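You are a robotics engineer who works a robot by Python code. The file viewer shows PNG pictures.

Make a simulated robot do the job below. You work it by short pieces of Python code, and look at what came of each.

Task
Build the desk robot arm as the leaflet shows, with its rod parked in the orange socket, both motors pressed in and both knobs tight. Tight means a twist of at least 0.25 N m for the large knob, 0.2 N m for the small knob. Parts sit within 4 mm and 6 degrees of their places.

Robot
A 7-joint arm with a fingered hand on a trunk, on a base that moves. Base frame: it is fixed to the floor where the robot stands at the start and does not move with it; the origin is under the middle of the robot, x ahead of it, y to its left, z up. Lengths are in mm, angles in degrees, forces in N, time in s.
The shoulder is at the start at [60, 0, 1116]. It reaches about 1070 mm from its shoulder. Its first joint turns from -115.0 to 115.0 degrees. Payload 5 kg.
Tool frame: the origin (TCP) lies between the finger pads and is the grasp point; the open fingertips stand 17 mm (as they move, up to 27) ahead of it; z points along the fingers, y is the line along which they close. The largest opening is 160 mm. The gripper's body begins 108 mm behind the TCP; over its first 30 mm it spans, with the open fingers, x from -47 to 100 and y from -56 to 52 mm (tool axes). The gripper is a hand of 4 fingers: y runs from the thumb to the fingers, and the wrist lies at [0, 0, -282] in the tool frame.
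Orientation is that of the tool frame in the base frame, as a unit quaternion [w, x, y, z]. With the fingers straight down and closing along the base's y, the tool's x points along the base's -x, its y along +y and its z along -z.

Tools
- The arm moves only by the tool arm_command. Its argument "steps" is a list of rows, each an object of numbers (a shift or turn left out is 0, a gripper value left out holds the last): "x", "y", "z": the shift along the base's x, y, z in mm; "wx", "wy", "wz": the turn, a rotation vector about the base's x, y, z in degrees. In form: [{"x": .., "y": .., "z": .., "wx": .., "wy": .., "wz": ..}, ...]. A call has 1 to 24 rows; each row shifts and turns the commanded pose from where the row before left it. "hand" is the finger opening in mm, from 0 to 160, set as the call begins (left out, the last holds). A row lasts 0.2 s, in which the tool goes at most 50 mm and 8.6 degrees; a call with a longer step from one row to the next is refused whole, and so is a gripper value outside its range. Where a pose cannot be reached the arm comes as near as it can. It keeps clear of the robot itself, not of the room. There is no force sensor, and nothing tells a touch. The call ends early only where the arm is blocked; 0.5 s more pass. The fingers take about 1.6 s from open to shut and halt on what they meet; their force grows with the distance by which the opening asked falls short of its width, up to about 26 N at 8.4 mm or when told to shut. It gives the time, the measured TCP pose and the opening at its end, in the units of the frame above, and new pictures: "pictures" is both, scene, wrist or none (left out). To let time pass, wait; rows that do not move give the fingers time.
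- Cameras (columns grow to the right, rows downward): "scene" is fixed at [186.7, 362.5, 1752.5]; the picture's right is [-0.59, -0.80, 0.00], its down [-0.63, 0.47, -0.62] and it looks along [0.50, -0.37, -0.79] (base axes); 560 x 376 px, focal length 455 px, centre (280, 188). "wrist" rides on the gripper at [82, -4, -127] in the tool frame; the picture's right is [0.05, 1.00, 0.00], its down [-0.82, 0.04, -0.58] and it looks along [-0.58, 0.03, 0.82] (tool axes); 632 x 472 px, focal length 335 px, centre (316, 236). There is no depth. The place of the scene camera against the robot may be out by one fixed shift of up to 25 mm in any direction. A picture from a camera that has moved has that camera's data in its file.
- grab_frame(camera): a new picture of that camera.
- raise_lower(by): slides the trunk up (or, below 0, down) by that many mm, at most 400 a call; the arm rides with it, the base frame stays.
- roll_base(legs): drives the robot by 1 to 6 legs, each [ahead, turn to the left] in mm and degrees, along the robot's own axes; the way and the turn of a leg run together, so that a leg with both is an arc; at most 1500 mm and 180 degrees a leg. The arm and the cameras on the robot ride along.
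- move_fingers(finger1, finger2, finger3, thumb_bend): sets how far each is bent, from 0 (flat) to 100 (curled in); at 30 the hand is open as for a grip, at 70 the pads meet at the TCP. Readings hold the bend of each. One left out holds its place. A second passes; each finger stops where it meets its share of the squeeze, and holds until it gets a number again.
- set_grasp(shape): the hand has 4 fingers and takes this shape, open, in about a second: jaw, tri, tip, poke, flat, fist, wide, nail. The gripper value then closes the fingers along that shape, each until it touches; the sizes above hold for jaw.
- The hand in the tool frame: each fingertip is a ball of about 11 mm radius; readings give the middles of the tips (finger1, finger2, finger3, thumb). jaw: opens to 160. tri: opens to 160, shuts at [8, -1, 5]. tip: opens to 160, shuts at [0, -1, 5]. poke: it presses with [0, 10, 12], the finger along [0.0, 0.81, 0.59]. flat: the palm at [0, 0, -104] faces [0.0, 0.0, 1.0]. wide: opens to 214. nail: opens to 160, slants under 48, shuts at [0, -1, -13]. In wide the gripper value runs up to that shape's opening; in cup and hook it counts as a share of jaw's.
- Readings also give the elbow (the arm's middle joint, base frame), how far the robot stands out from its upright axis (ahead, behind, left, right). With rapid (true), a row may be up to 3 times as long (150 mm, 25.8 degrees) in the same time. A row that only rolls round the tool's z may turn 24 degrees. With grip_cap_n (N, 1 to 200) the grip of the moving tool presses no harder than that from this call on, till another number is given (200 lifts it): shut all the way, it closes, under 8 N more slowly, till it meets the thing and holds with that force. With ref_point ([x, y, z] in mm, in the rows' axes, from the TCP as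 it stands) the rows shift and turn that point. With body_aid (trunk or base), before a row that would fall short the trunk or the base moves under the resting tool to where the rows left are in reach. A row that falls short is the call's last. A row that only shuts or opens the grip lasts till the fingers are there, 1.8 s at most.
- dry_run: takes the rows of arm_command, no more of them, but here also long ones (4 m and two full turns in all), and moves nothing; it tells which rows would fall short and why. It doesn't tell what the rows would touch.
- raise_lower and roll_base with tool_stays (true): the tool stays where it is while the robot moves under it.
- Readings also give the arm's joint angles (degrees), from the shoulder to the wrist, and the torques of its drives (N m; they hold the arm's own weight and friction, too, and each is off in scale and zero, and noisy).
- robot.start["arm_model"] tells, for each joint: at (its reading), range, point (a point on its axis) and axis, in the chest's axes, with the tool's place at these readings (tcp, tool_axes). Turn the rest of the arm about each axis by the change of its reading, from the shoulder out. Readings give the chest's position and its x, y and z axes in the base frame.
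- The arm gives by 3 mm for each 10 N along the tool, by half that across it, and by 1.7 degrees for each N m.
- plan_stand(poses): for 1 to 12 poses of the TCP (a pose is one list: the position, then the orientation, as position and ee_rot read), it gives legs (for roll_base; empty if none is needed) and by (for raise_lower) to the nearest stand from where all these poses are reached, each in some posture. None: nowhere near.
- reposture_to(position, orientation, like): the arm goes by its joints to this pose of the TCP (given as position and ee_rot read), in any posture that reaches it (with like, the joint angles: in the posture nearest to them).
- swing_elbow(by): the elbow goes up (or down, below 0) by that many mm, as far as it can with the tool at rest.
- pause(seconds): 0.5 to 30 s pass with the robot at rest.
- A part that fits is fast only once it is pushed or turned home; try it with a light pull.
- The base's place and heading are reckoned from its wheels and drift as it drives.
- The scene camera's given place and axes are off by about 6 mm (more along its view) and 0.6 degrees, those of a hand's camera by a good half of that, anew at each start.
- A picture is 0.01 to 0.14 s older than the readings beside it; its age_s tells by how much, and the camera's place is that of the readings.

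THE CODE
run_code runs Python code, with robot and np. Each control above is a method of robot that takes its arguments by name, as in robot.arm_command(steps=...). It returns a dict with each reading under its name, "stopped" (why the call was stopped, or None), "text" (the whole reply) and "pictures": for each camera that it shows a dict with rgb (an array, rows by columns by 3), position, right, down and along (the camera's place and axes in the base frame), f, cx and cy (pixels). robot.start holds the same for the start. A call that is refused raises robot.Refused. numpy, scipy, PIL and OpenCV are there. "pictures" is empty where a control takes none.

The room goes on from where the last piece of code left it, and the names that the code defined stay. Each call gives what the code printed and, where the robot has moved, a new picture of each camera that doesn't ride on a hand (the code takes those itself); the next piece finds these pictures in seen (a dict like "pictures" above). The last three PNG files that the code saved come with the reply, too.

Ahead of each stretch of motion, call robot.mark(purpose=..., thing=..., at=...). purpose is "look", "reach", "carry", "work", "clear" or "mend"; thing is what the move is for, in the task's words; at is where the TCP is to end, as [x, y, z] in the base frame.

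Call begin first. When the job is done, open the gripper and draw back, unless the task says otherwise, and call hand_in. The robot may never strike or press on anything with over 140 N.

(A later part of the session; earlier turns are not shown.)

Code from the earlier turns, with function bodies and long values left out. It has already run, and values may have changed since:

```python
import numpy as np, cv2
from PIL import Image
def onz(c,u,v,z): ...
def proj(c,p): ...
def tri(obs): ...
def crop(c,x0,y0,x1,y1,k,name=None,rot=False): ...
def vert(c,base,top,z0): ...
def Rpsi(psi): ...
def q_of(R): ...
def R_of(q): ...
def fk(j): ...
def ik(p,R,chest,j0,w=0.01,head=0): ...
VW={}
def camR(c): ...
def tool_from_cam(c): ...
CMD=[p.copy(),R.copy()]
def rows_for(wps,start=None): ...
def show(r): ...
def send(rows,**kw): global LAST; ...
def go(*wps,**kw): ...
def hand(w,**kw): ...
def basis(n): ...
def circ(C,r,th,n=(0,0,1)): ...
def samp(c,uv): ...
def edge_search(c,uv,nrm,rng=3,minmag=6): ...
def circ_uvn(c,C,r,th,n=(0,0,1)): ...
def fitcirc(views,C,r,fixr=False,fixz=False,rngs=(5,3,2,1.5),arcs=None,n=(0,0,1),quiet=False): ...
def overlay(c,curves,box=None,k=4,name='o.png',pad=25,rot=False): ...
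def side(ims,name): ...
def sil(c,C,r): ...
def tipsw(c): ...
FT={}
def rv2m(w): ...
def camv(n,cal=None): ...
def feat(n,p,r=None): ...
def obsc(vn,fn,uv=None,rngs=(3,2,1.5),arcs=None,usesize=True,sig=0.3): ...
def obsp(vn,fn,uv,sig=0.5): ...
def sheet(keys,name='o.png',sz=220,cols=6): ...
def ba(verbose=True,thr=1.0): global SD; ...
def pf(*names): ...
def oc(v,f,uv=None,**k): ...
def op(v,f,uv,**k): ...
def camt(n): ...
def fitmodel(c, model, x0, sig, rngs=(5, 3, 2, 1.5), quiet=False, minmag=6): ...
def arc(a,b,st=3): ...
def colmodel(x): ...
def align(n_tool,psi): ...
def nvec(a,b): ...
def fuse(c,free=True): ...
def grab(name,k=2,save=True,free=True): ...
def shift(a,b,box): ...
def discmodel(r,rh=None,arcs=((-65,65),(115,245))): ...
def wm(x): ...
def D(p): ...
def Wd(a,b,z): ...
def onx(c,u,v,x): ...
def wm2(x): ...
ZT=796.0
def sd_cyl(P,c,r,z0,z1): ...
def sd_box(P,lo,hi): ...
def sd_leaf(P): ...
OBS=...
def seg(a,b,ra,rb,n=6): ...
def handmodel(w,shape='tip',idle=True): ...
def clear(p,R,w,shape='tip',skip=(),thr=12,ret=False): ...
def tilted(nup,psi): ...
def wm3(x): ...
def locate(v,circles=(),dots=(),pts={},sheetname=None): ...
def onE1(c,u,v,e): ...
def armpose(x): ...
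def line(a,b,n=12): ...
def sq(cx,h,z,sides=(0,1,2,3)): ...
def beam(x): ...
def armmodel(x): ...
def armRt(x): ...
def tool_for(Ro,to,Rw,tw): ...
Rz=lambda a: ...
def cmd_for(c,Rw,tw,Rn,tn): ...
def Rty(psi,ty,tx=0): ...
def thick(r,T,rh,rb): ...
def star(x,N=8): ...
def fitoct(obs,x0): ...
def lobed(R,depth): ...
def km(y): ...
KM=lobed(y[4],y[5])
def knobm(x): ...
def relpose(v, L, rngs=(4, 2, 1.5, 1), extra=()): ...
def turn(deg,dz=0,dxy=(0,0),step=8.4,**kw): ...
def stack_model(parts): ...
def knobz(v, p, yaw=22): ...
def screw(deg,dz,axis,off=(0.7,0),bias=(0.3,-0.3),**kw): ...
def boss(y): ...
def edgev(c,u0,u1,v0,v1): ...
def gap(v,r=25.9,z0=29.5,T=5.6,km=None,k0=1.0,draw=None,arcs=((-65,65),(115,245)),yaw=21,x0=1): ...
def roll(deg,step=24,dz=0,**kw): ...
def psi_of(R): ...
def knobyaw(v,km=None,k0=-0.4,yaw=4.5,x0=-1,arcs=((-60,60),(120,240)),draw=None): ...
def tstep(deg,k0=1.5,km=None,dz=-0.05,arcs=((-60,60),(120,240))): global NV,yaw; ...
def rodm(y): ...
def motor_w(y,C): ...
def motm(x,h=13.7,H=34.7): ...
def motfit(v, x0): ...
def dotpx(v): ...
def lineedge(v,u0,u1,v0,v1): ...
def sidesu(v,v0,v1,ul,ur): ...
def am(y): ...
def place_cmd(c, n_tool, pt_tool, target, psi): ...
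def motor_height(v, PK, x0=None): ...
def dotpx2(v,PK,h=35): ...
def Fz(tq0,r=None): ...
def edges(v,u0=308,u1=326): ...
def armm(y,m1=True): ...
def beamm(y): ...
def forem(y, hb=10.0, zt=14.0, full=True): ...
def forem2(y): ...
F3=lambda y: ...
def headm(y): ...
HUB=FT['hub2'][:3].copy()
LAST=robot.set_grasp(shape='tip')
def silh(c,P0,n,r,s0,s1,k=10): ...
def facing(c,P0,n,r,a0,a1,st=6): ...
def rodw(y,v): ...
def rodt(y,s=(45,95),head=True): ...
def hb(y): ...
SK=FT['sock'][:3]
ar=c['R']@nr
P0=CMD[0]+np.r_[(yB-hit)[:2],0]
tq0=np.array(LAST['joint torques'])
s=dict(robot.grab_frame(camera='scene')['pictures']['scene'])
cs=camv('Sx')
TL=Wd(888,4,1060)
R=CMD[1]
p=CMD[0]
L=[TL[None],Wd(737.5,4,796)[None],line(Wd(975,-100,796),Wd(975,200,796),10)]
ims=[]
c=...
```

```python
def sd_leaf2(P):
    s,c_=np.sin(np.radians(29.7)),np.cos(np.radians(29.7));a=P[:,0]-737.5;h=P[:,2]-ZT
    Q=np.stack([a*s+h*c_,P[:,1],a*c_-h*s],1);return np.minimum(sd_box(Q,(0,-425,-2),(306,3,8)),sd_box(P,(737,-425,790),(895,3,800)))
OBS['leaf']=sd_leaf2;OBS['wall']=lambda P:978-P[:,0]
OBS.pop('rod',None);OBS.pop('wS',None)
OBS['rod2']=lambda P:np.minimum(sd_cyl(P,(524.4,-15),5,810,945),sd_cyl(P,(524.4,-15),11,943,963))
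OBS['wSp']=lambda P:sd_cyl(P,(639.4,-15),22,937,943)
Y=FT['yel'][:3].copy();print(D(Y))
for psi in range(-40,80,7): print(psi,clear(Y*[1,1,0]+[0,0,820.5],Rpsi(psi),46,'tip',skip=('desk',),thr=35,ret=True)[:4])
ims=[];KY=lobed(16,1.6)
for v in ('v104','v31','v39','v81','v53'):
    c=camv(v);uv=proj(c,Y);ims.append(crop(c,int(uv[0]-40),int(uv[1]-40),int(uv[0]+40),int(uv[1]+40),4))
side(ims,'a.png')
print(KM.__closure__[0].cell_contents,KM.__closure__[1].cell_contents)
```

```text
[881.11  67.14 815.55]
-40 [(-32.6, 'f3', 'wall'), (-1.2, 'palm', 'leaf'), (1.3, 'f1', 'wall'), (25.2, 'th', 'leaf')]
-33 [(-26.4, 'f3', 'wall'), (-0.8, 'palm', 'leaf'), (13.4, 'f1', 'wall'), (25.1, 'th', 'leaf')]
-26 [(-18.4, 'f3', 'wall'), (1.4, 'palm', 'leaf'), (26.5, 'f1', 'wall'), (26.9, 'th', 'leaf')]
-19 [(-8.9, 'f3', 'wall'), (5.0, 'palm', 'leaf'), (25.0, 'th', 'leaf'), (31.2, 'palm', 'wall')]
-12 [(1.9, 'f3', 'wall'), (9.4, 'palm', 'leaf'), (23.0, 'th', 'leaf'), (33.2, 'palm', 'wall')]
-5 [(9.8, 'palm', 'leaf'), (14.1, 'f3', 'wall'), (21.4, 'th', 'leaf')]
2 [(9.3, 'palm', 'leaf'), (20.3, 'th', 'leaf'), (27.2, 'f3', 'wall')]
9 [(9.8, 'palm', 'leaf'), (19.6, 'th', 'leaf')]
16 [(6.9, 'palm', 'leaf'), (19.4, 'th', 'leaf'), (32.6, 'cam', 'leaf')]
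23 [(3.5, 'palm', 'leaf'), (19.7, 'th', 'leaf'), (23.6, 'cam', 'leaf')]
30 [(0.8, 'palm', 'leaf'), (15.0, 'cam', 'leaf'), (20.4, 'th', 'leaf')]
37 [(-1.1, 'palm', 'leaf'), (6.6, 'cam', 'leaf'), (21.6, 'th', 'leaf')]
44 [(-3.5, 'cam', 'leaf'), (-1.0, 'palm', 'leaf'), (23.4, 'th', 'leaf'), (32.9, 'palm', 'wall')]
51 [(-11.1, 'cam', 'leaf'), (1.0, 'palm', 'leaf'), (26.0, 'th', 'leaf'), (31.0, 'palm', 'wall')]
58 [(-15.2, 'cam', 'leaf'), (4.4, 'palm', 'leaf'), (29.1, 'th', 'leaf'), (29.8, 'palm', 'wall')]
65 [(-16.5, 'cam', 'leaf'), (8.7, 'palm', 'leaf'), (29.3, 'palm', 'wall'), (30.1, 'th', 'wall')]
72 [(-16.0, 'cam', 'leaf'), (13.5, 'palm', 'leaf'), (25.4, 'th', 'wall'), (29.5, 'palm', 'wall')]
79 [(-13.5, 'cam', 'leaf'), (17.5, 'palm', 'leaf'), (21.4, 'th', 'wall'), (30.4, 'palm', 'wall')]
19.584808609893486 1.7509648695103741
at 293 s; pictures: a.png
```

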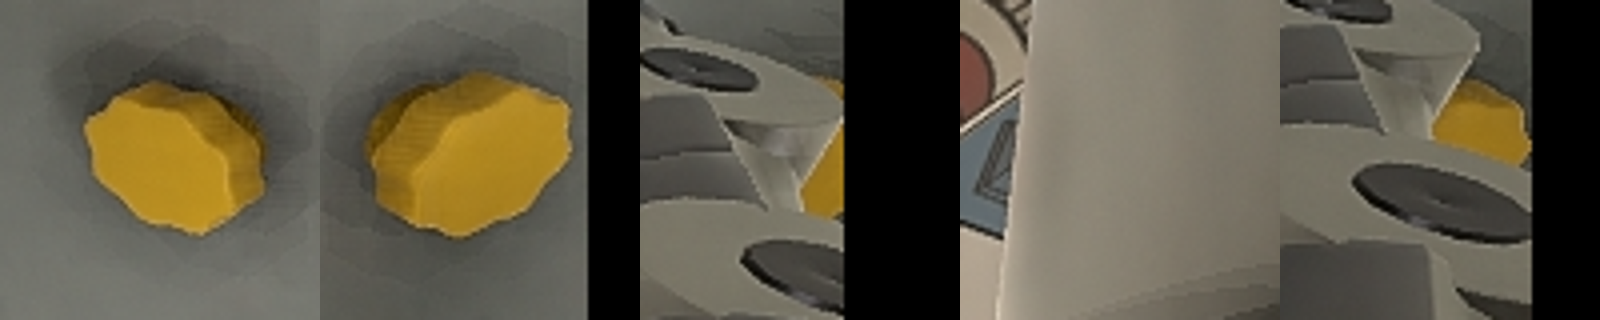

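```python
cs2=[camv('v104'),camv('v31')];out=[]
def km(y,R=None):
    return lobed(y[4],y[4]*0.0894)(np.r_[y[:3],0,0,y[3]],arcs=((0,357),))
for y0 in (0,11,22,33):
    y=fitmodel(cs2,lambda y:[km(y)]*2,np.r_[Y,y0,16],np.array([2,2,1.5,20,1]),rngs=(2.5,2,1.5,1),minmag=3);out.append(y)
side([overlay(c,km(out[k]),k=8,pad=8,name=None) for c in cs2 for k in (0,2)],'a.png')
```

```text
fit [829.   299.92 819.88  25.2   15.57] med 0.35 n 261
fit [829.02 299.95 819.87  25.26  15.6 ] med 0.38 n 265
fit [829.02 299.95 819.87  25.27  15.59] med 0.38 n 265
fit [829.02 299.95 819.87  25.27  15.59] med 0.38 n 265
at 293 s; pictures: a.png
```

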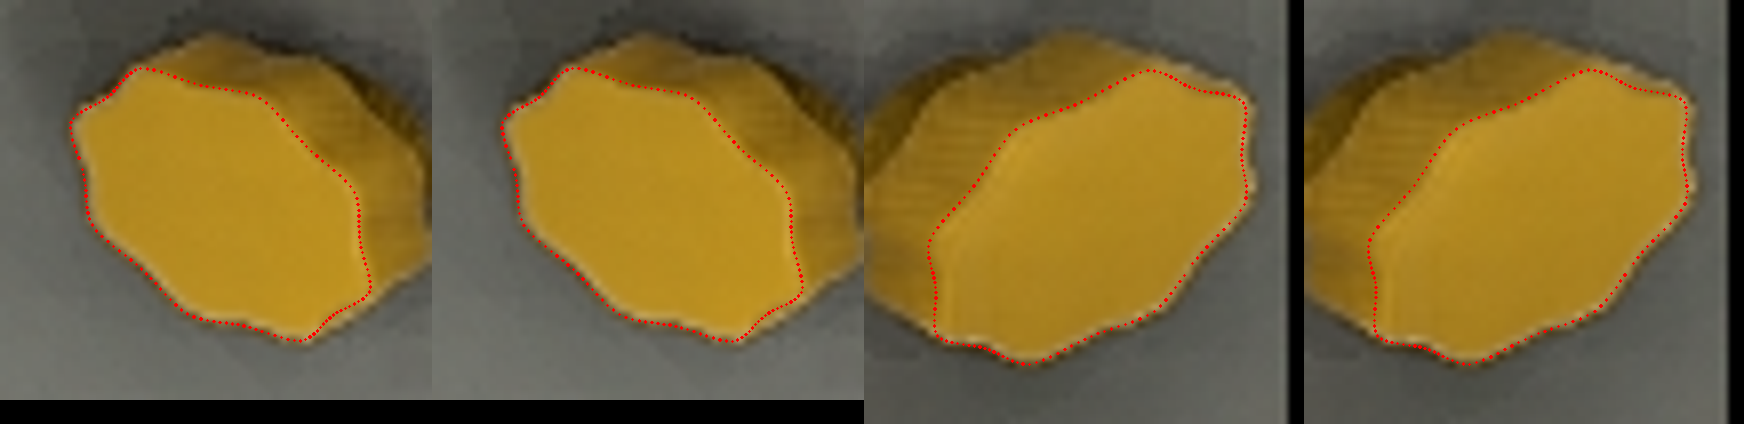

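```python
YK=np.array([829.0,299.95,819.9]);PY=2.8;yd=D(YK);print(yd)
def flow(wps,start=None,check=None,maxroll=22):
    # upright tool: rows that shift and roll at once
    p0=CMD[0].copy();ps0=start;rows=[];worst=[]
    for p1,ps1,st in wps:
        p1=np.array(p1,float);k=max(1,int(np.ceil(max(np.linalg.norm(p1-p0)/st,abs(ps1-ps0)/maxroll)-1e-6)))
        for i in range(k):
            d=(p1-p0)/k;rows.append(dict(x=float(d[0]),y=float(d[1]),z=float(d[2]),wz=float((ps1-ps0)/k)))
            if check:
                o=clear(p0+d*(i+1),Rpsi(ps0+(ps1-ps0)*(i+1)/k),check[0],check[1],skip=check[2],thr=18,ret=True)
                if o: worst.append((np.round(D(p0+d*(i+1))).tolist(),o[:2]))
        p0,ps0=p1,ps1
    return rows,p0,ps0,worst
r0,p0,R0_=rows_for([(CMD[0]+[0,0,32],-220,16)])
sv=[CMD[0].copy(),CMD[1].copy()];CMD[0]=p0
wps=[(Wd(560,20,1012),-176,45),(Wd(640,85,1015),-88,45),(Wd(740,122,1000),-8,45),(Wd(835,122,935),PY,45),(Wd(yd[0],116,872),PY,40),(Wd(yd[0],92,852),PY,20),(YK+[0,0,30],PY,15)]
rows,p1,ps1,worst=flow(wps,-220,check=(46,'tip',('desk',)));CMD[0]=sv[0]
for w_ in worst: print(w_)
print(len(r0+rows));print(robot.dry_run(steps=(r0+rows)[:24])['text'][:400])
```

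```text
[879.01  67.5  819.9 ]
([542.0, 2.0, 1004.0], [(16.4, 'f2', 'rod2')])
([879.0, 68.0, 850.0], [(7.9, 'palm', 'leaf')])
21
every row is in reach
fingertips at the last pose, as now bent (base frame): [[792.0, 421.0, 861.0], [826.0, 333.0, 843.0], [852.0, 417.0, 854.0], [830.0, 267.0, 845.0]]
at 293 s; pictures: scene
```

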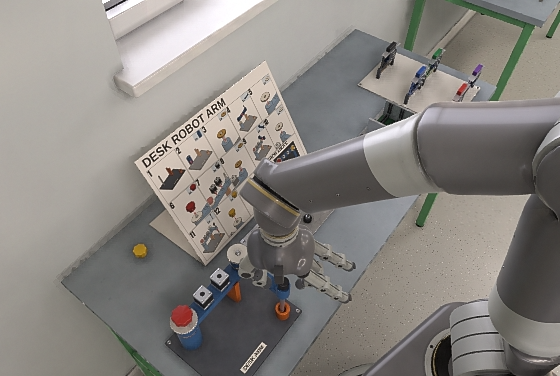

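```python
robot.mark(purpose='reach',thing='small knob',at=[829,300,821])
CMD[0]=p0;rows,p1,ps1,_=flow(wps[:-1],-220);CMD[0]=sv[0]
try:
    r=send(r0+rows,hand=46);show(r);CMD[0]=p1;CMD[1]=Rpsi(ps1)
except robot.Refused as e: print('refused',e)
c=grab('v141',free=False)
s=robot.grab_frame(camera='scene')['pictures']['scene'];crop(s,40,60,340,340,4,'a.png')
```

```text
refused row 3 steps farther than a row can; nothing moved
view v141 cam-cmd [-0.24  0.37 -0.88] rd-cmd [-0.68  1.23 -1.64] rot [-0.29 -0.08 -0.13] cmd [508.28 125.17 963.14]
at 293 s; pictures: scene, w_v141.png, a.png
```

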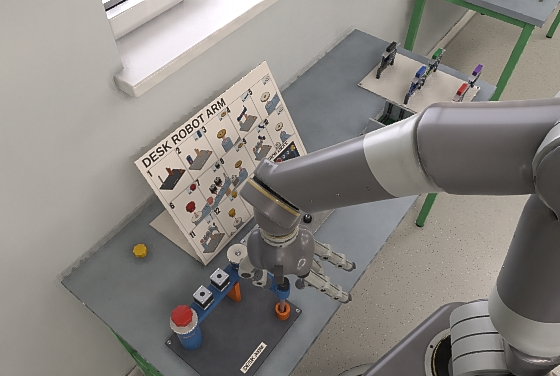

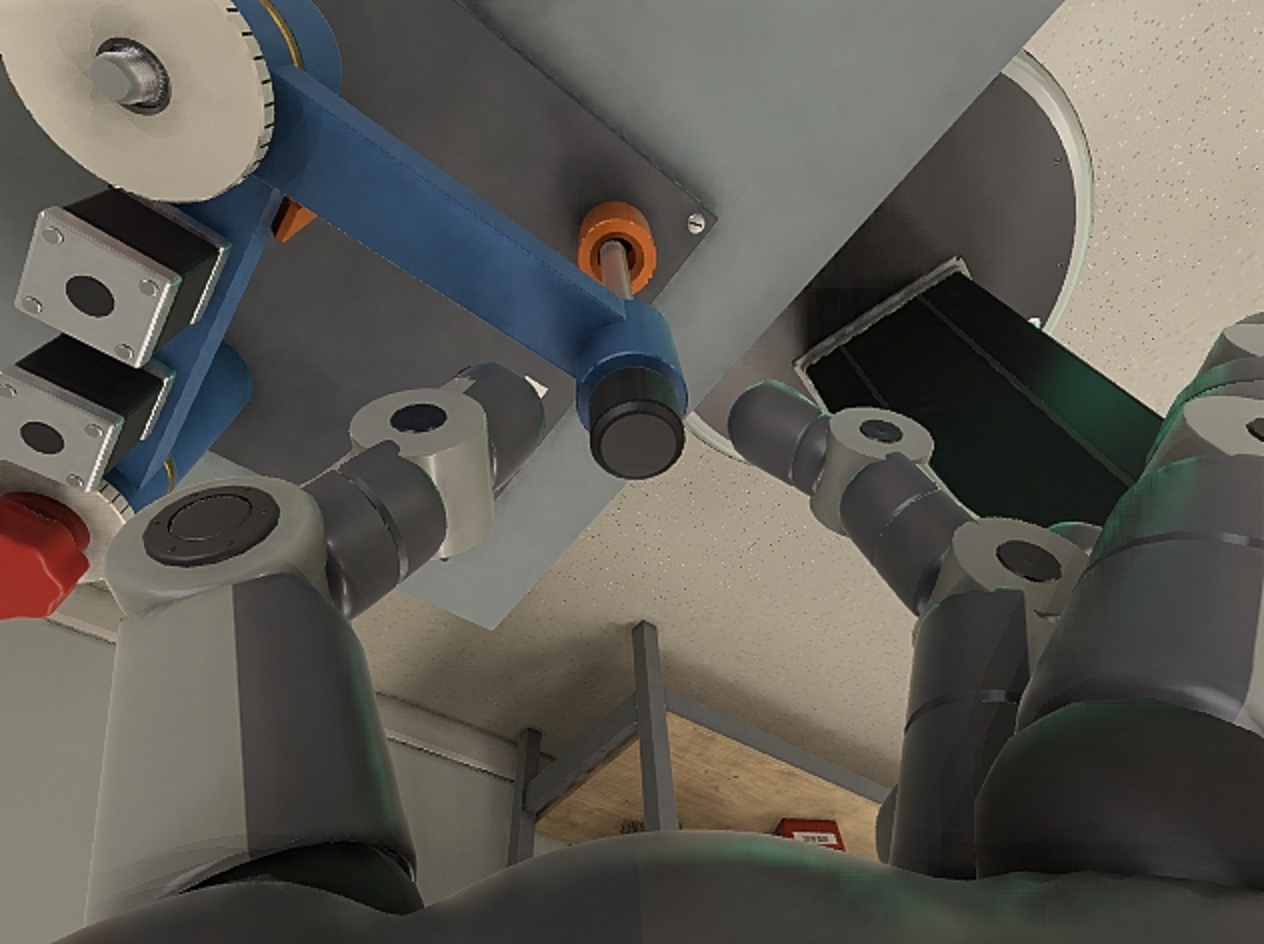

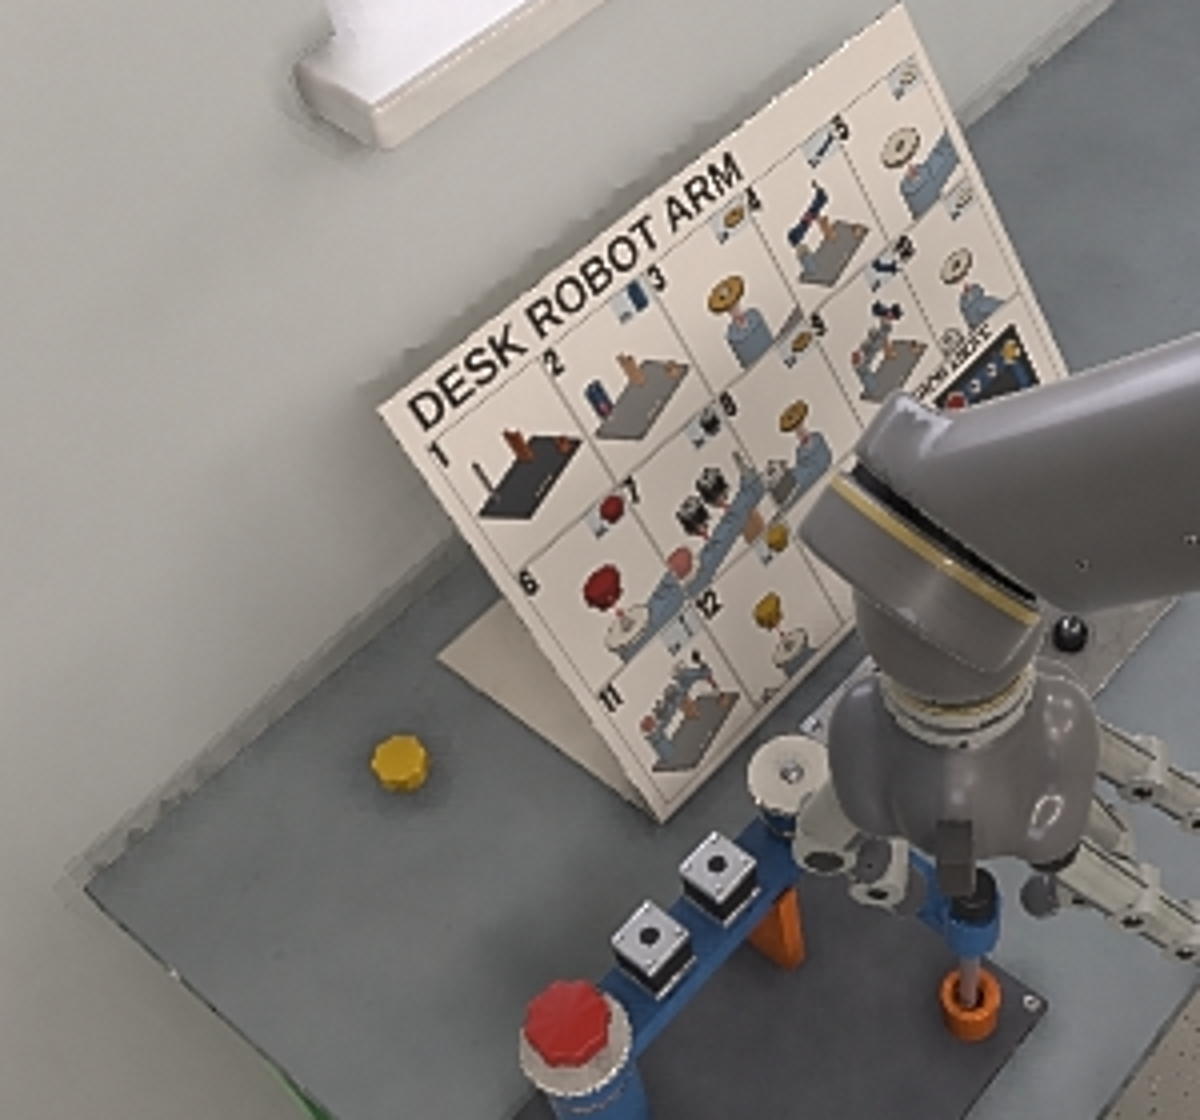

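```python
wps=[(Wd(555,15,1010),-180,45),(Wd(635,80,1015),-92,45),(Wd(740,122,1000),-14,45),(Wd(835,122,935),PY,45),(Wd(yd[0],116,872),PY,40),(Wd(yd[0],92,852),PY,20)]
CMD[0]=p0;rows,p1,ps1,worst=flow(wps,-220,check=(46,'tip',('desk',)),maxroll=8.4);CMD[0]=sv[0];print(worst,len(rows))
r=send(r0+rows,hand=46);show(r);CMD[0]=p1;CMD[1]=Rpsi(ps1)
c=grab('v142',free=False)
s=robot.grab_frame(camera='scene')['pictures']['scene'];crop(s,40,60,340,340,4,'a.png')
```

```text
[([536.0, -3.0, 1001.0], [(15.2, 'f2', 'rod2')]), ([542.0, 3.0, 1004.0], [(16.9, 'f2', 'rod2')])] 33
t 301.0 pos [819.8, 325.2, 851.5] psi 2.7 zaxis [ 0.   -0.11] open 47.1 stopped None
  j [-24.7, 58.2, 5.1, 60.5, -25.1, 72.5, -83.1] tq [-0.19, -32.64, 0.52, -10.11, 0.09, -0.28, 0.04]
  tips [[30.0, 118.8, -10.3], [0.6, 32.1, 5.6], [-30.0, 123.2, -12.4], [0.7, -36.8, 4.0]] bend [5.0, 59.0, 2.0, 58.0]
view v142 cam-cmd [-1.17  1.58 -0.38] rd-cmd [-2.65  1.64 -0.5 ] rot [-0.18  0.11 -0.04] cmd [822.45 323.56 852.  ]
at 301 s; pictures: scene, w_v142.png, a.png
```

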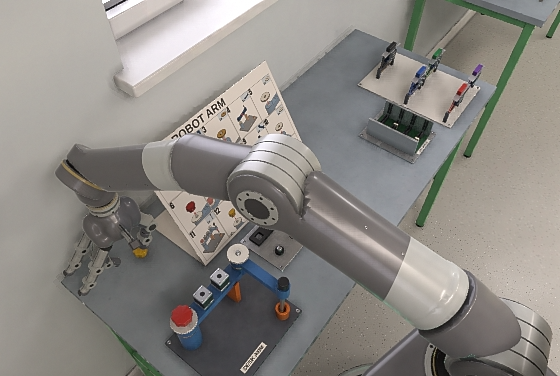

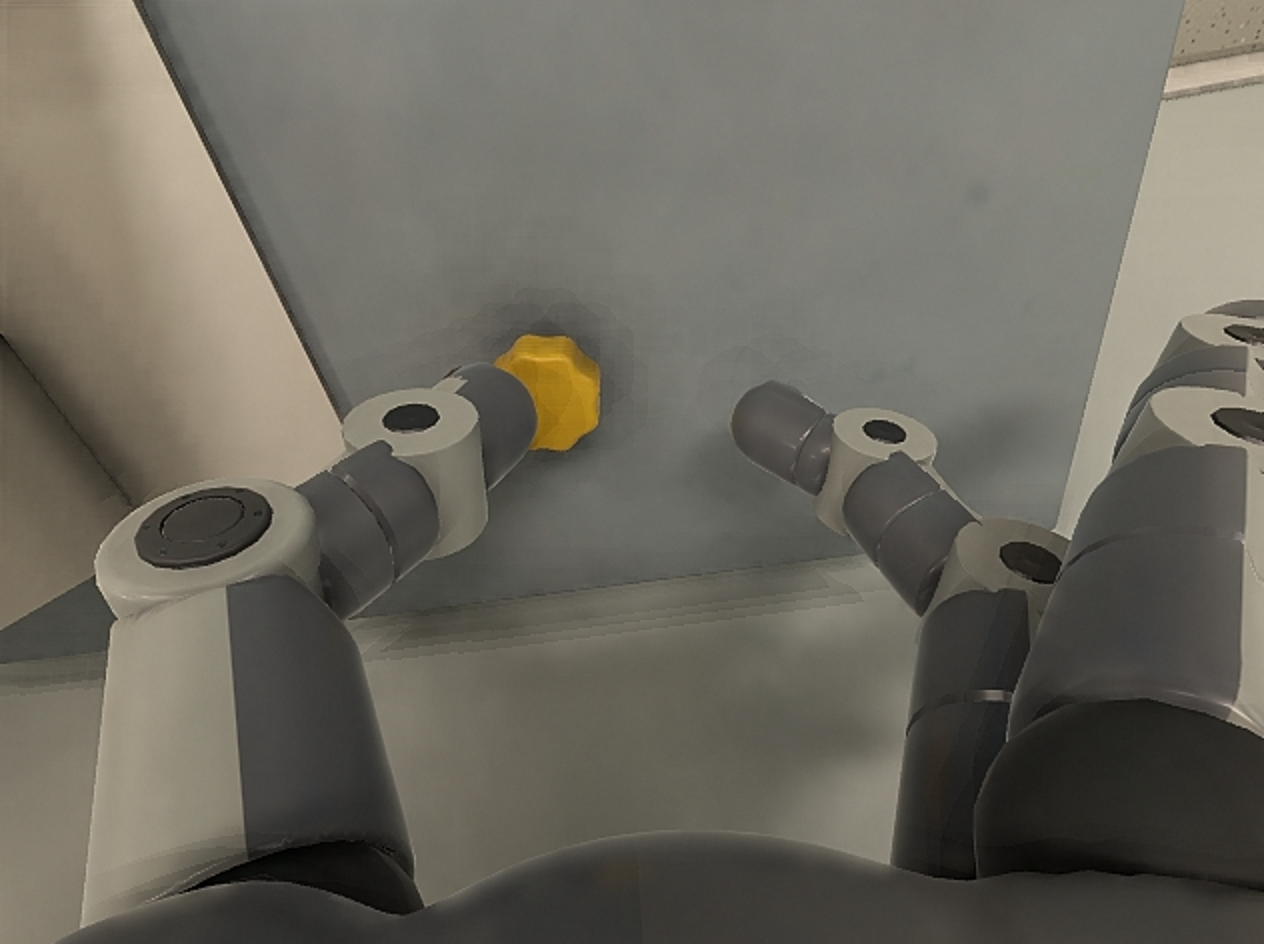

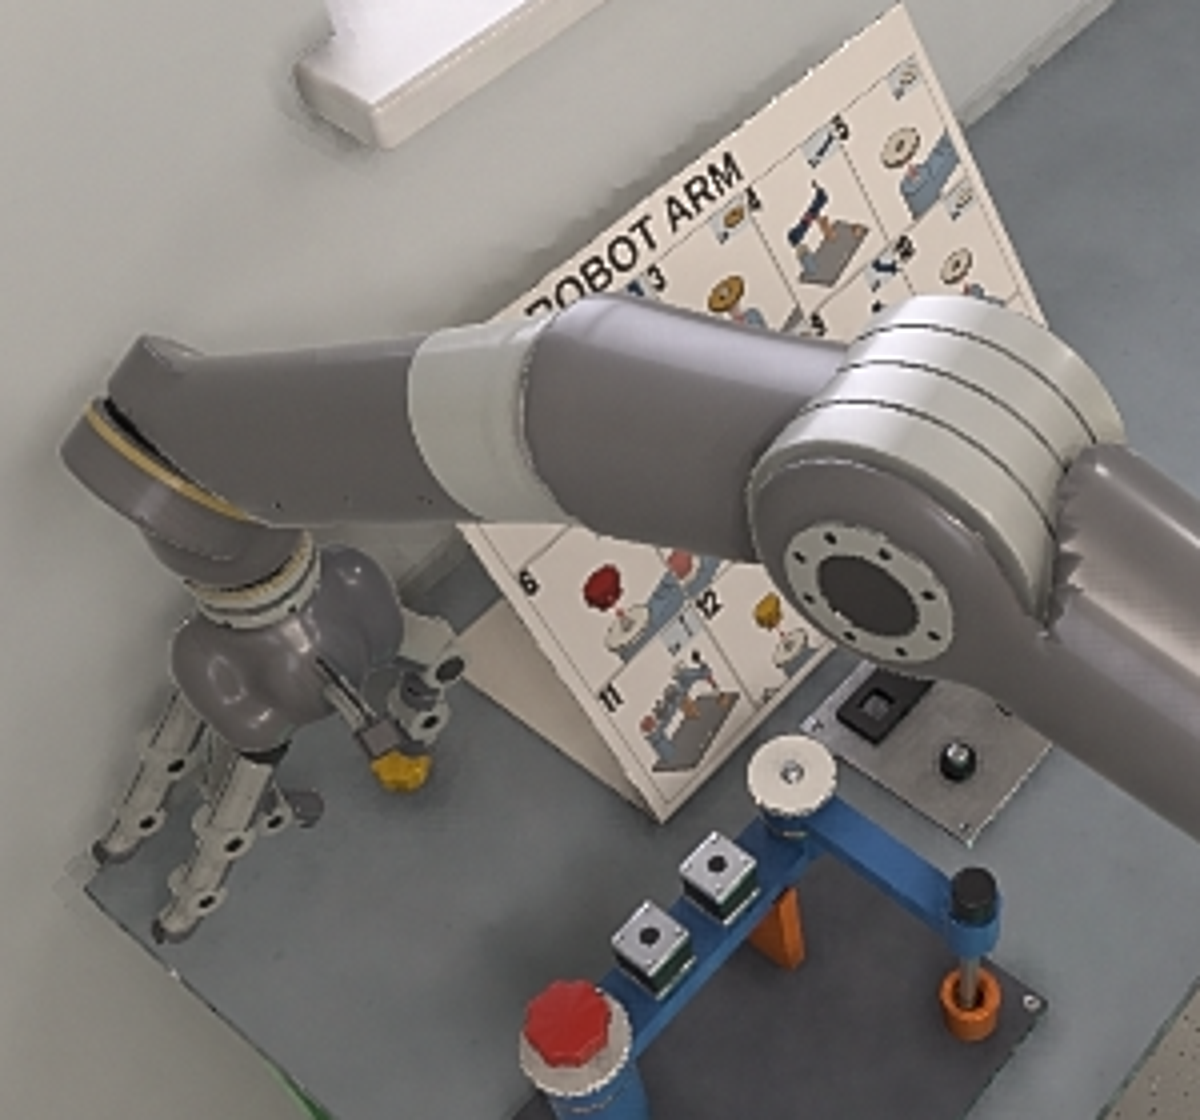

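```python
c=camv('v142');ct=camt('v142')
for uv in ((135,0),(345,430),(130,503),(0,337),(0,632),(95,580),(350,617),(850,556),(0,665)):
    print(uv,D(onz(c,uv[0]/2,uv[1]/2,797)))
KY=lobed(15.75,1.4)
k0=c['R'].T@(YK-c['p']);print(k0)
yk=fitmodel(ct,lambda y:KY(np.r_[y[:3],0,0,y[3]],arcs=((-25,190),)),np.r_[k0,22.5],np.array([2,2,.5,10]),rngs=(4,3,2,1.5,1),minmag=3)
im=np.clip((c['rgb'].astype(float)/255)**0.7*300,0,255).astype(np.uint8)
side([overlay(ct,KY(np.r_[yk[:3],0,0,yk[3]]),k=7,pad=12,name=None),Image.fromarray(im[0:360,0:240]).resize((720,1080))],'a.png')
```

```text
(135, 0) [778.29  -1.16 797.  ]
(345, 430) [891.23  -1.58 797.  ]
(130, 503) [906.09 -85.84 797.  ]
(0, 337) [844.31 -86.64 797.  ]
(0, 632) [ 956.12 -174.97  797.  ]
(95, 580) [ 936.87 -120.22  797.  ]
(350, 617) [972.15 -35.03 797.  ]
(850, 556) [973.55 156.82 797.  ]
(0, 665) [ 974.02 -189.11  797.  ]
[ -7.27 -25.52  31.72]
fit [ -8.78 -24.53  31.51  21.66] med 0.18 n 70
at 301 s; pictures: a.png
```

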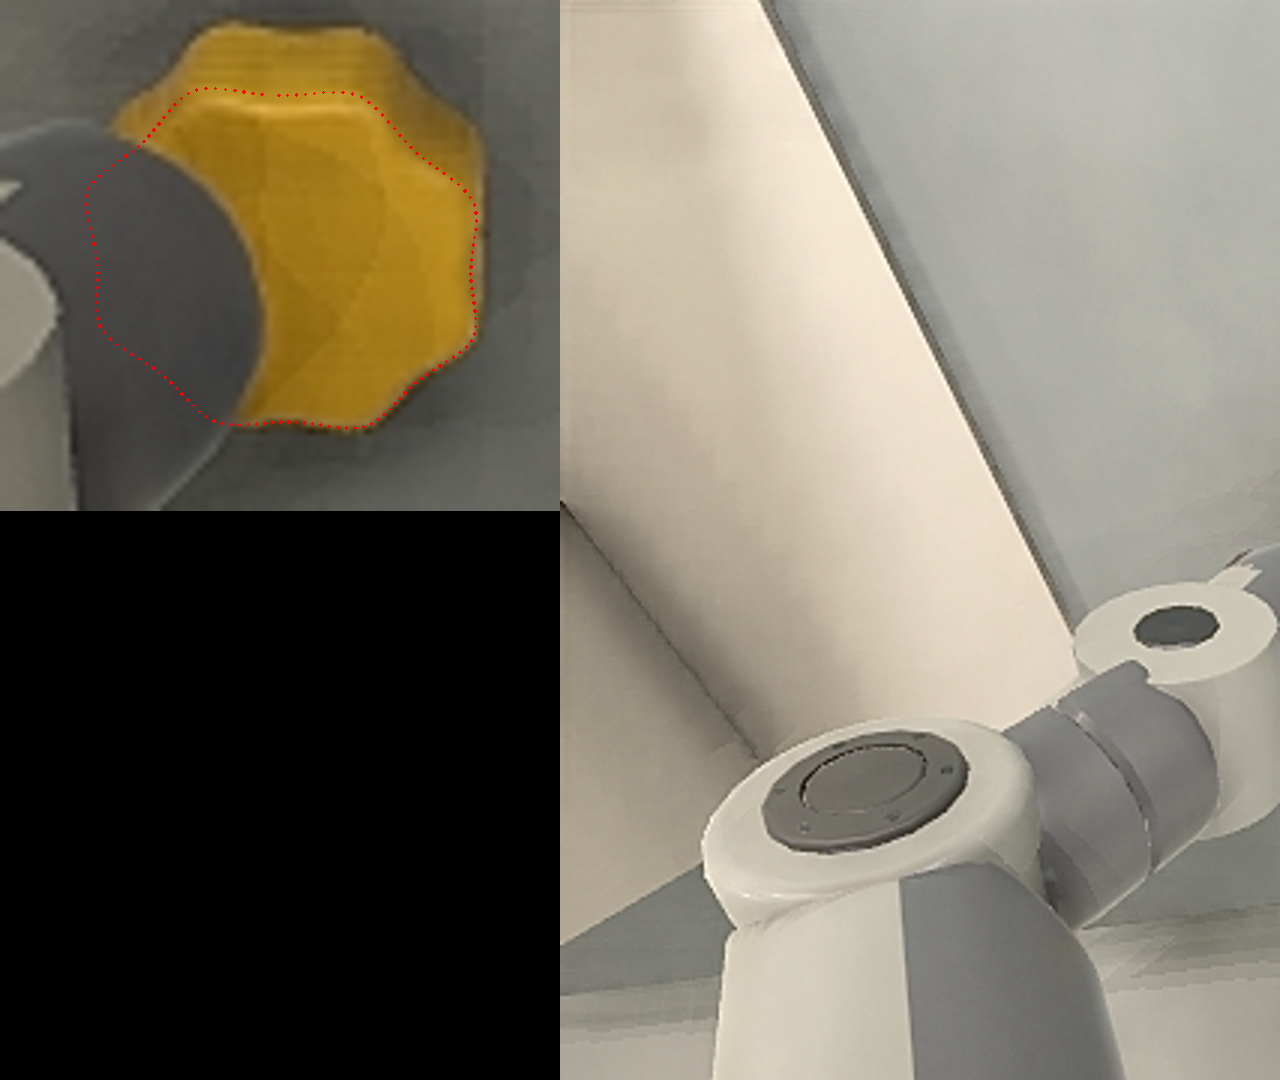

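```python
P1=CMD[0]+CMD[1]@np.array([-9.1,-23.8,0]);PY=2.8+0.6
go((P1+[0,0,-2],PY,14),(P1+[0,0,-22],None,10),(P1+[0,0,-30],None,4))
tq0=np.array(LAST['joint torques'])
c=grab('v143',free=False);ct=camt('v143')
def kyfit(v,y0,R=15.9,dep=1.4,arcs=((-60,60),(120,240)),sig=(2,2,.5,10)):
    K=lobed(R,dep);return fitmodel(camt(v),lambda y:K(np.r_[y[:3],0,0,y[3]],arcs=arcs),y0,np.array(sig),rngs=(3,2,1.5,1),minmag=3)
yk=kyfit('v143',[0,-.6,1.5,22.5],arcs=((0,357),))
yk2=fitmodel(ct,lambda y:lobed(y[4],y[5])(np.r_[y[:3],0,0,y[3]]),np.r_[yk,15.8,1.4],np.array([2,2,.3,10,1,.5]),rngs=(2,1.5,1),minmag=3)
overlay(ct,lobed(yk2[4],yk2[5])(np.r_[yk2[:3],0,0,yk2[3]]),box=[240,150,400,280],k=7,name='a.png')
```

```text
t 302.5 pos [832.6, 301.5, 822.1] psi 3.2 zaxis [-0.11 -0.  ] open 47.1 stopped None
  j [-23.2, 60.4, 3.8, 60.6, -23.2, 69.6, -85.2] tq [0.17, -32.78, 0.61, -10.3, -0.04, -0.13, -0.06]
  tips [[30.0, 118.8, -10.3], [0.6, 32.1, 5.6], [-30.0, 123.2, -12.4], [0.7, -36.8, 4.0]] bend [5.0, 59.0, 2.0, 58.0]
view v143 cam-cmd [ 0.95  0.66 -0.22] rd-cmd [-0.1   1.27  0.1 ] rot [-0.06  0.01 -0.3 ] cmd [832.7  300.23 822.  ]
fit [ 0.11 -0.8   4.35 22.54] med 0.18 n 136
fit [ 0.12 -0.78  4.34 22.45 16.03  1.63] med 0.12 n 136
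at 303 s; pictures: scene, w_v143.png, a.png
```

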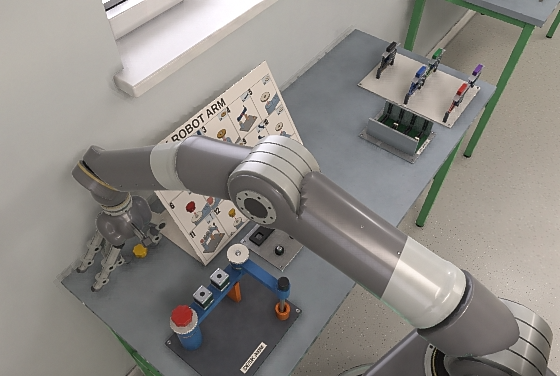

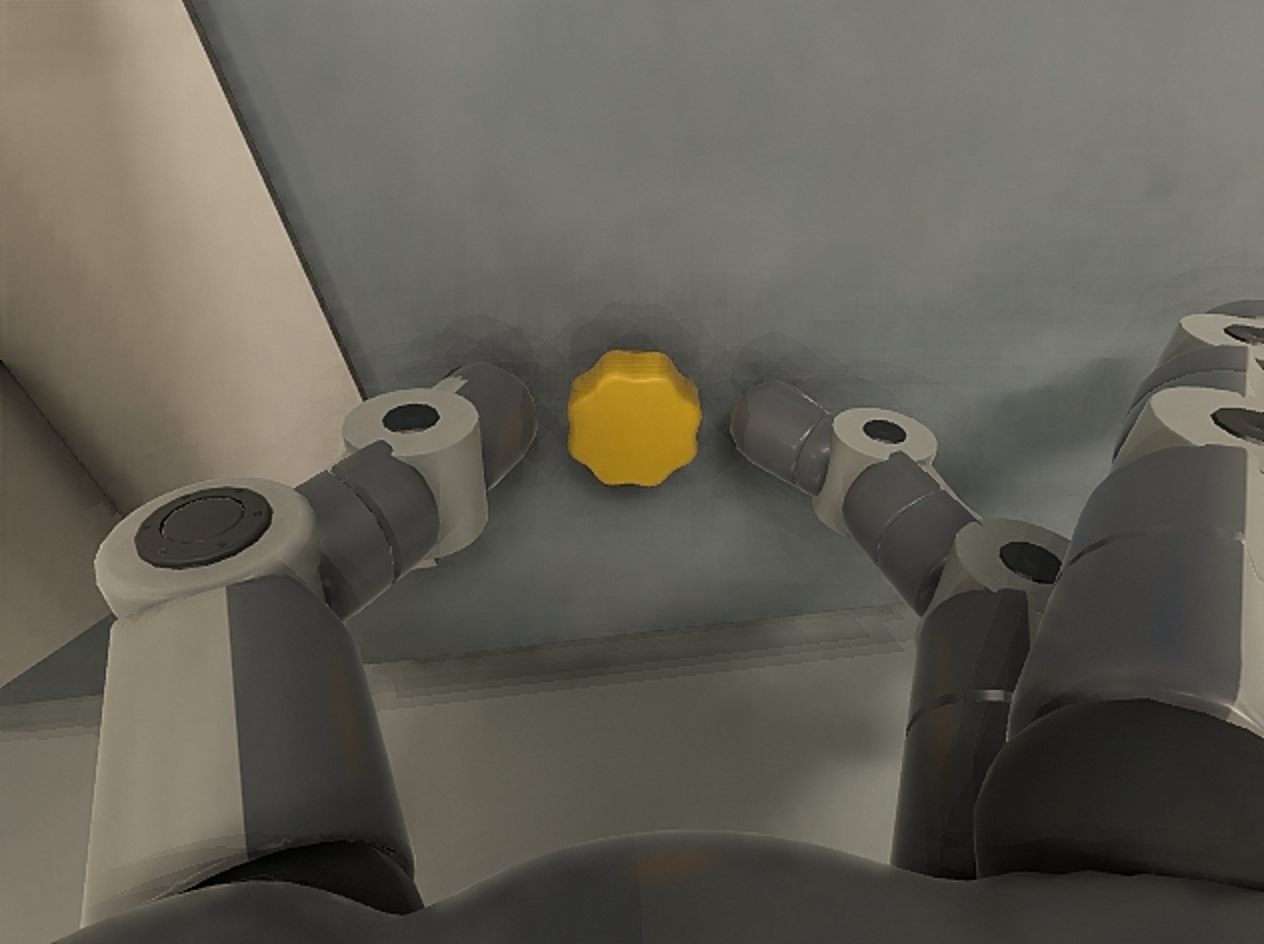

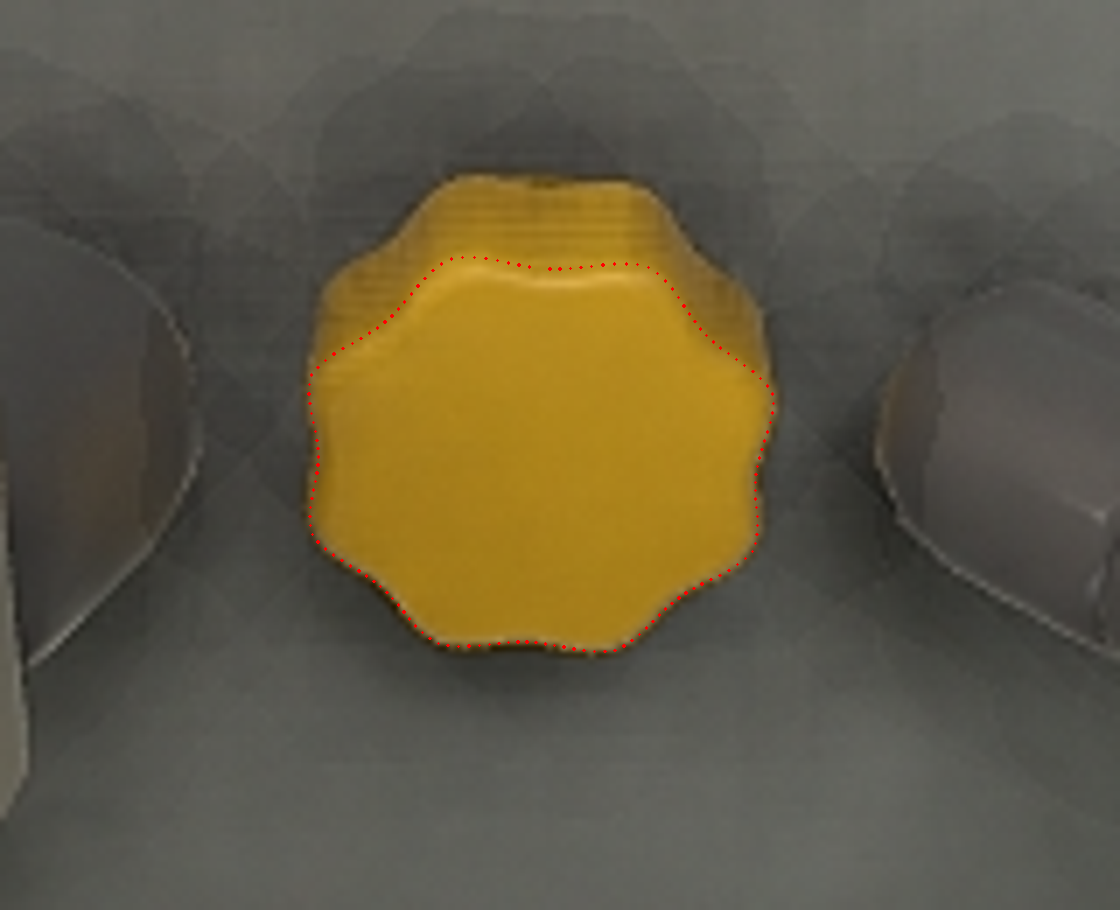

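```python
KY=lobed(16.03,1.63)
go((CMD[0]+[0,0,-0.8],None,2))
hand(0,grip_cap_n=10)
c=grab('v144',free=False,save=False);yk=kyfit('v144',[0.1,-.8,3.5,22.5],16.03,1.63)
robot.mark(purpose='carry',thing='small knob',at=[float(HUB[0]),float(HUB[1]),975])
go((CMD[0]+[0,0,8],None,4),(Wd(879,85,848),None,15))
c=grab('v145',free=False,save=False);yk=kyfit('v145',yk,16.03,1.63)
def kfull(x,T=12.4):
    n=nvec(x[3],x[4]);return KY(x,arcs=((-62,62),(118,242)))+KY(x,arcs=((-50,50),),dz=T)
x44=fitmodel(camt('v143'),lambda x:kfull(x[:6],x[6]),[.1,-.8,4.35,0,0,22.5,12.4],np.array([2,2,.3,.1,.1,5,2]),rngs=(3,2,1.5,1),minmag=3)
x45=fitmodel(camt('v145'),lambda x:kfull(x,x44[6]),np.r_[yk[:3],0,0,yk[3]],np.array([2,2,1,3,3,5]),rngs=(3,2,1.5,1),minmag=3)
side([crop(VW['v144'],250,155,390,265,6),overlay(camt('v145'),kfull(x45,x44[6]),box=[250,155,390,265],k=6,name=None)],'a.png')
```

```text
t 303.2 pos [832.2, 301.3, 821.8] psi 3.2 zaxis [-0.11 -0.  ] open 47.1 stopped None
  j [-23.2, 60.4, 3.9, 60.8, -23.1, 69.5, -85.2] tq [-0.28, -32.56, 0.26, -10.62, -0.13, -0.1, -0.04]
  tips [[30.0, 118.8, -10.3], [0.6, 32.1, 5.6], [-30.0, 123.2, -12.4], [0.7, -36.8, 4.0]] bend [5.0, 59.0, 2.0, 58.0]
t 304.5 pos [832.1, 301.4, 821.6] psi 3.2 zaxis [-0.11 -0.12] open 27.8 stopped None
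  j [-23.2, 60.4, 3.9, 60.8, -23.1, 69.5, -85.2] tq [0.2, -32.69, 0.27, -10.41, 0.07, -0.27, -0.03]
  tips [[29.8, 118.0, -9.6], [-0.9, 21.1, 6.0], [-29.6, 120.5, -10.4], [0.0, -28.4, 4.7]] bend [6.0, 65.0, 5.0, 62.0]
view v144 cam-cmd [0.46 0.66 0.09] rd-cmd [-0.6   1.17  0.4 ] rot [-0.07  0.   -0.29] cmd [832.7  300.23 821.2 ]
fit [-0.06 -2.48  4.3  22.42] med 0.16 n 96
t 305.8 pos [822.9, 318.5, 847.3] psi 3.2 zaxis [-0.11 -0.12] open 27.6 stopped None
  j [-24.8, 58.2, 3.8, 60.9, -23.8, 72.0, -84.5] tq [0.8, -32.68, 0.35, -10.68, -0.02, -0.13, -0.09]
  tips [[30.0, 106.1, -0.6], [-0.9, 21.1, 6.0], [-29.9, 100.0, 3.1], [0.5, -28.0, 3.7]] bend [16.0, 65.0, 23.0, 62.0]
view v145 cam-cmd [-1.4   1.46  1.22] rd-cmd [-1.42  1.69 -0.7 ] rot [-0.08 -0.02 -0.28] cmd [824.32 316.81 848.  ]
fit [-0.59 -2.03  4.66 22.56] med 0.17 n 100
fit [-0.03 -0.76  4.52  0.03 -0.01 22.65 12.  ] med 0.13 n 142
fit [ 0.08 -2.05  3.5   1.42 -0.06 22.54] med 0.12 n 139
at 306 s; pictures: scene, a.png
```

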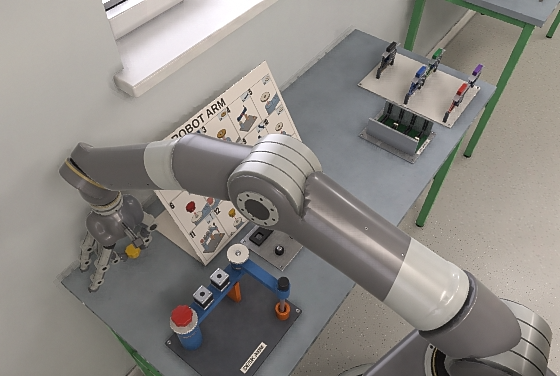

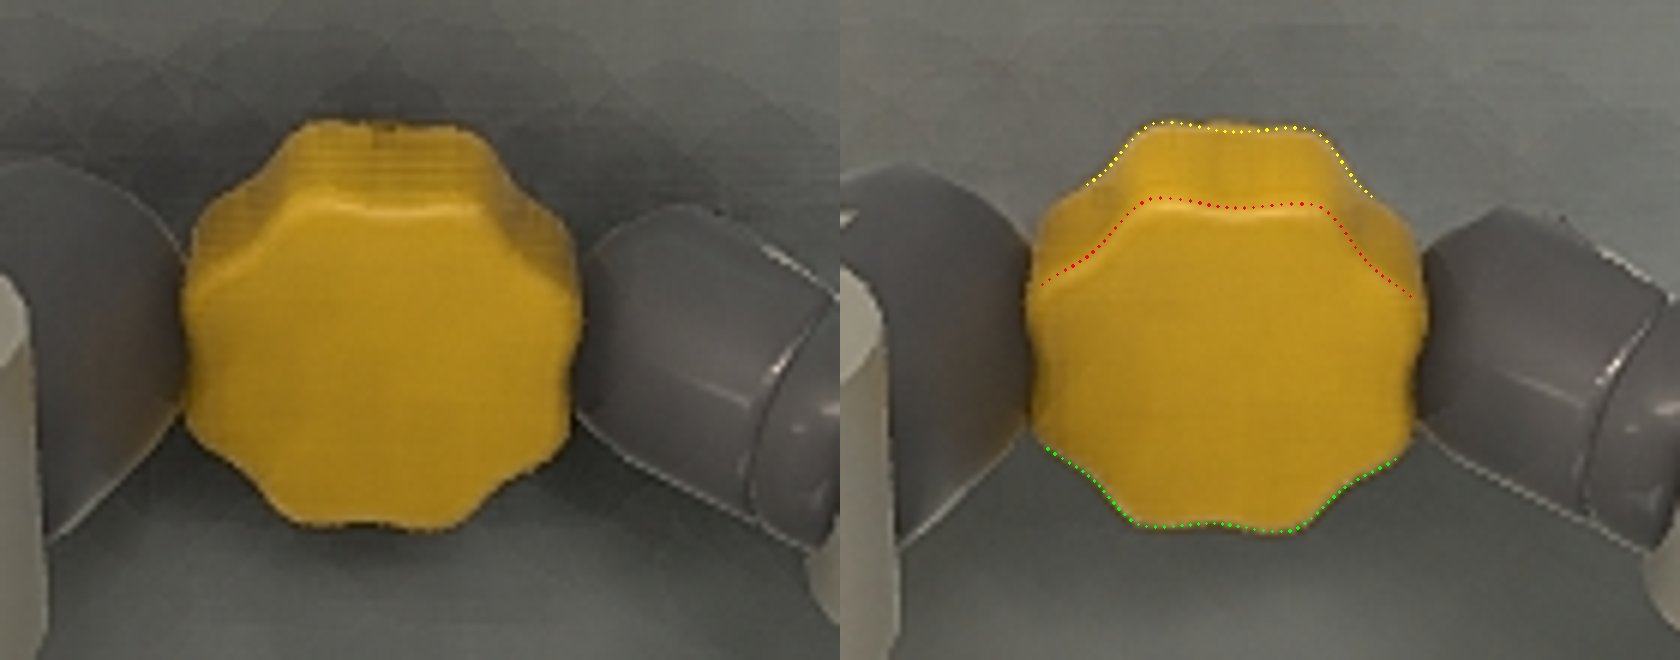

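```python
kc=np.array([-0.3,-2.05,4.1]);PS=68
Ph=HUB*[1,1,0]-Rpsi(PS)@np.array([kc[0],kc[1],0])+[-.2,-.9,983.5]
wps=[(Wd(874,116,878),PY,30),(Wd(835,122,940),PY,40),(Wd(745,100,998),22,42),(Ph+[14,12,14],60,35),(Ph+[0,0,8],PS,20),(Ph,PS,8)]
rows,p1,ps1,worst=flow(wps,PY,check=(28,'tip',('desk',)),maxroll=8.4);print(worst,len(rows));print(robot.dry_run(steps=rows[:24])['text'][:100])
r=send(rows);show(r);CMD[0]=p1;CMD[1]=Rpsi(ps1)
c=grab('v146',free=False)
```

```text
[([637.0, -15.0, 984.0], [(16.7, 'f2', 'wSp')])] 14
every row is in reach
fingertips at the last pose, as now bent (base frame): [[507.0, 169.0, 983.0],
t 309.1 pos [615.5, 156.1, 984.1] psi 68.1 zaxis [ 0.07 -0.51] open 27.6 stopped None
  j [-5.6, 13.9, 16.6, 115.7, -21.7, 59.8, -149.0] tq [0.12, -16.65, 0.57, -10.08, -0.11, -0.08, 0.01]
  tips [[30.0, 106.1, -0.6], [-0.9, 21.1, 6.0], [-29.4, 94.8, 4.4], [0.5, -28.0, 3.7]] bend [16.0, 65.0, 27.0, 62.0]
view v146 cam-cmd [-0.62  0.95 -0.09] rd-cmd [-2.3 -0.   0.6] rot [-0.36  0.01  0.15] cmd [617.8 156.1 983.5]
at 309 s; pictures: scene, w_v146.png
```

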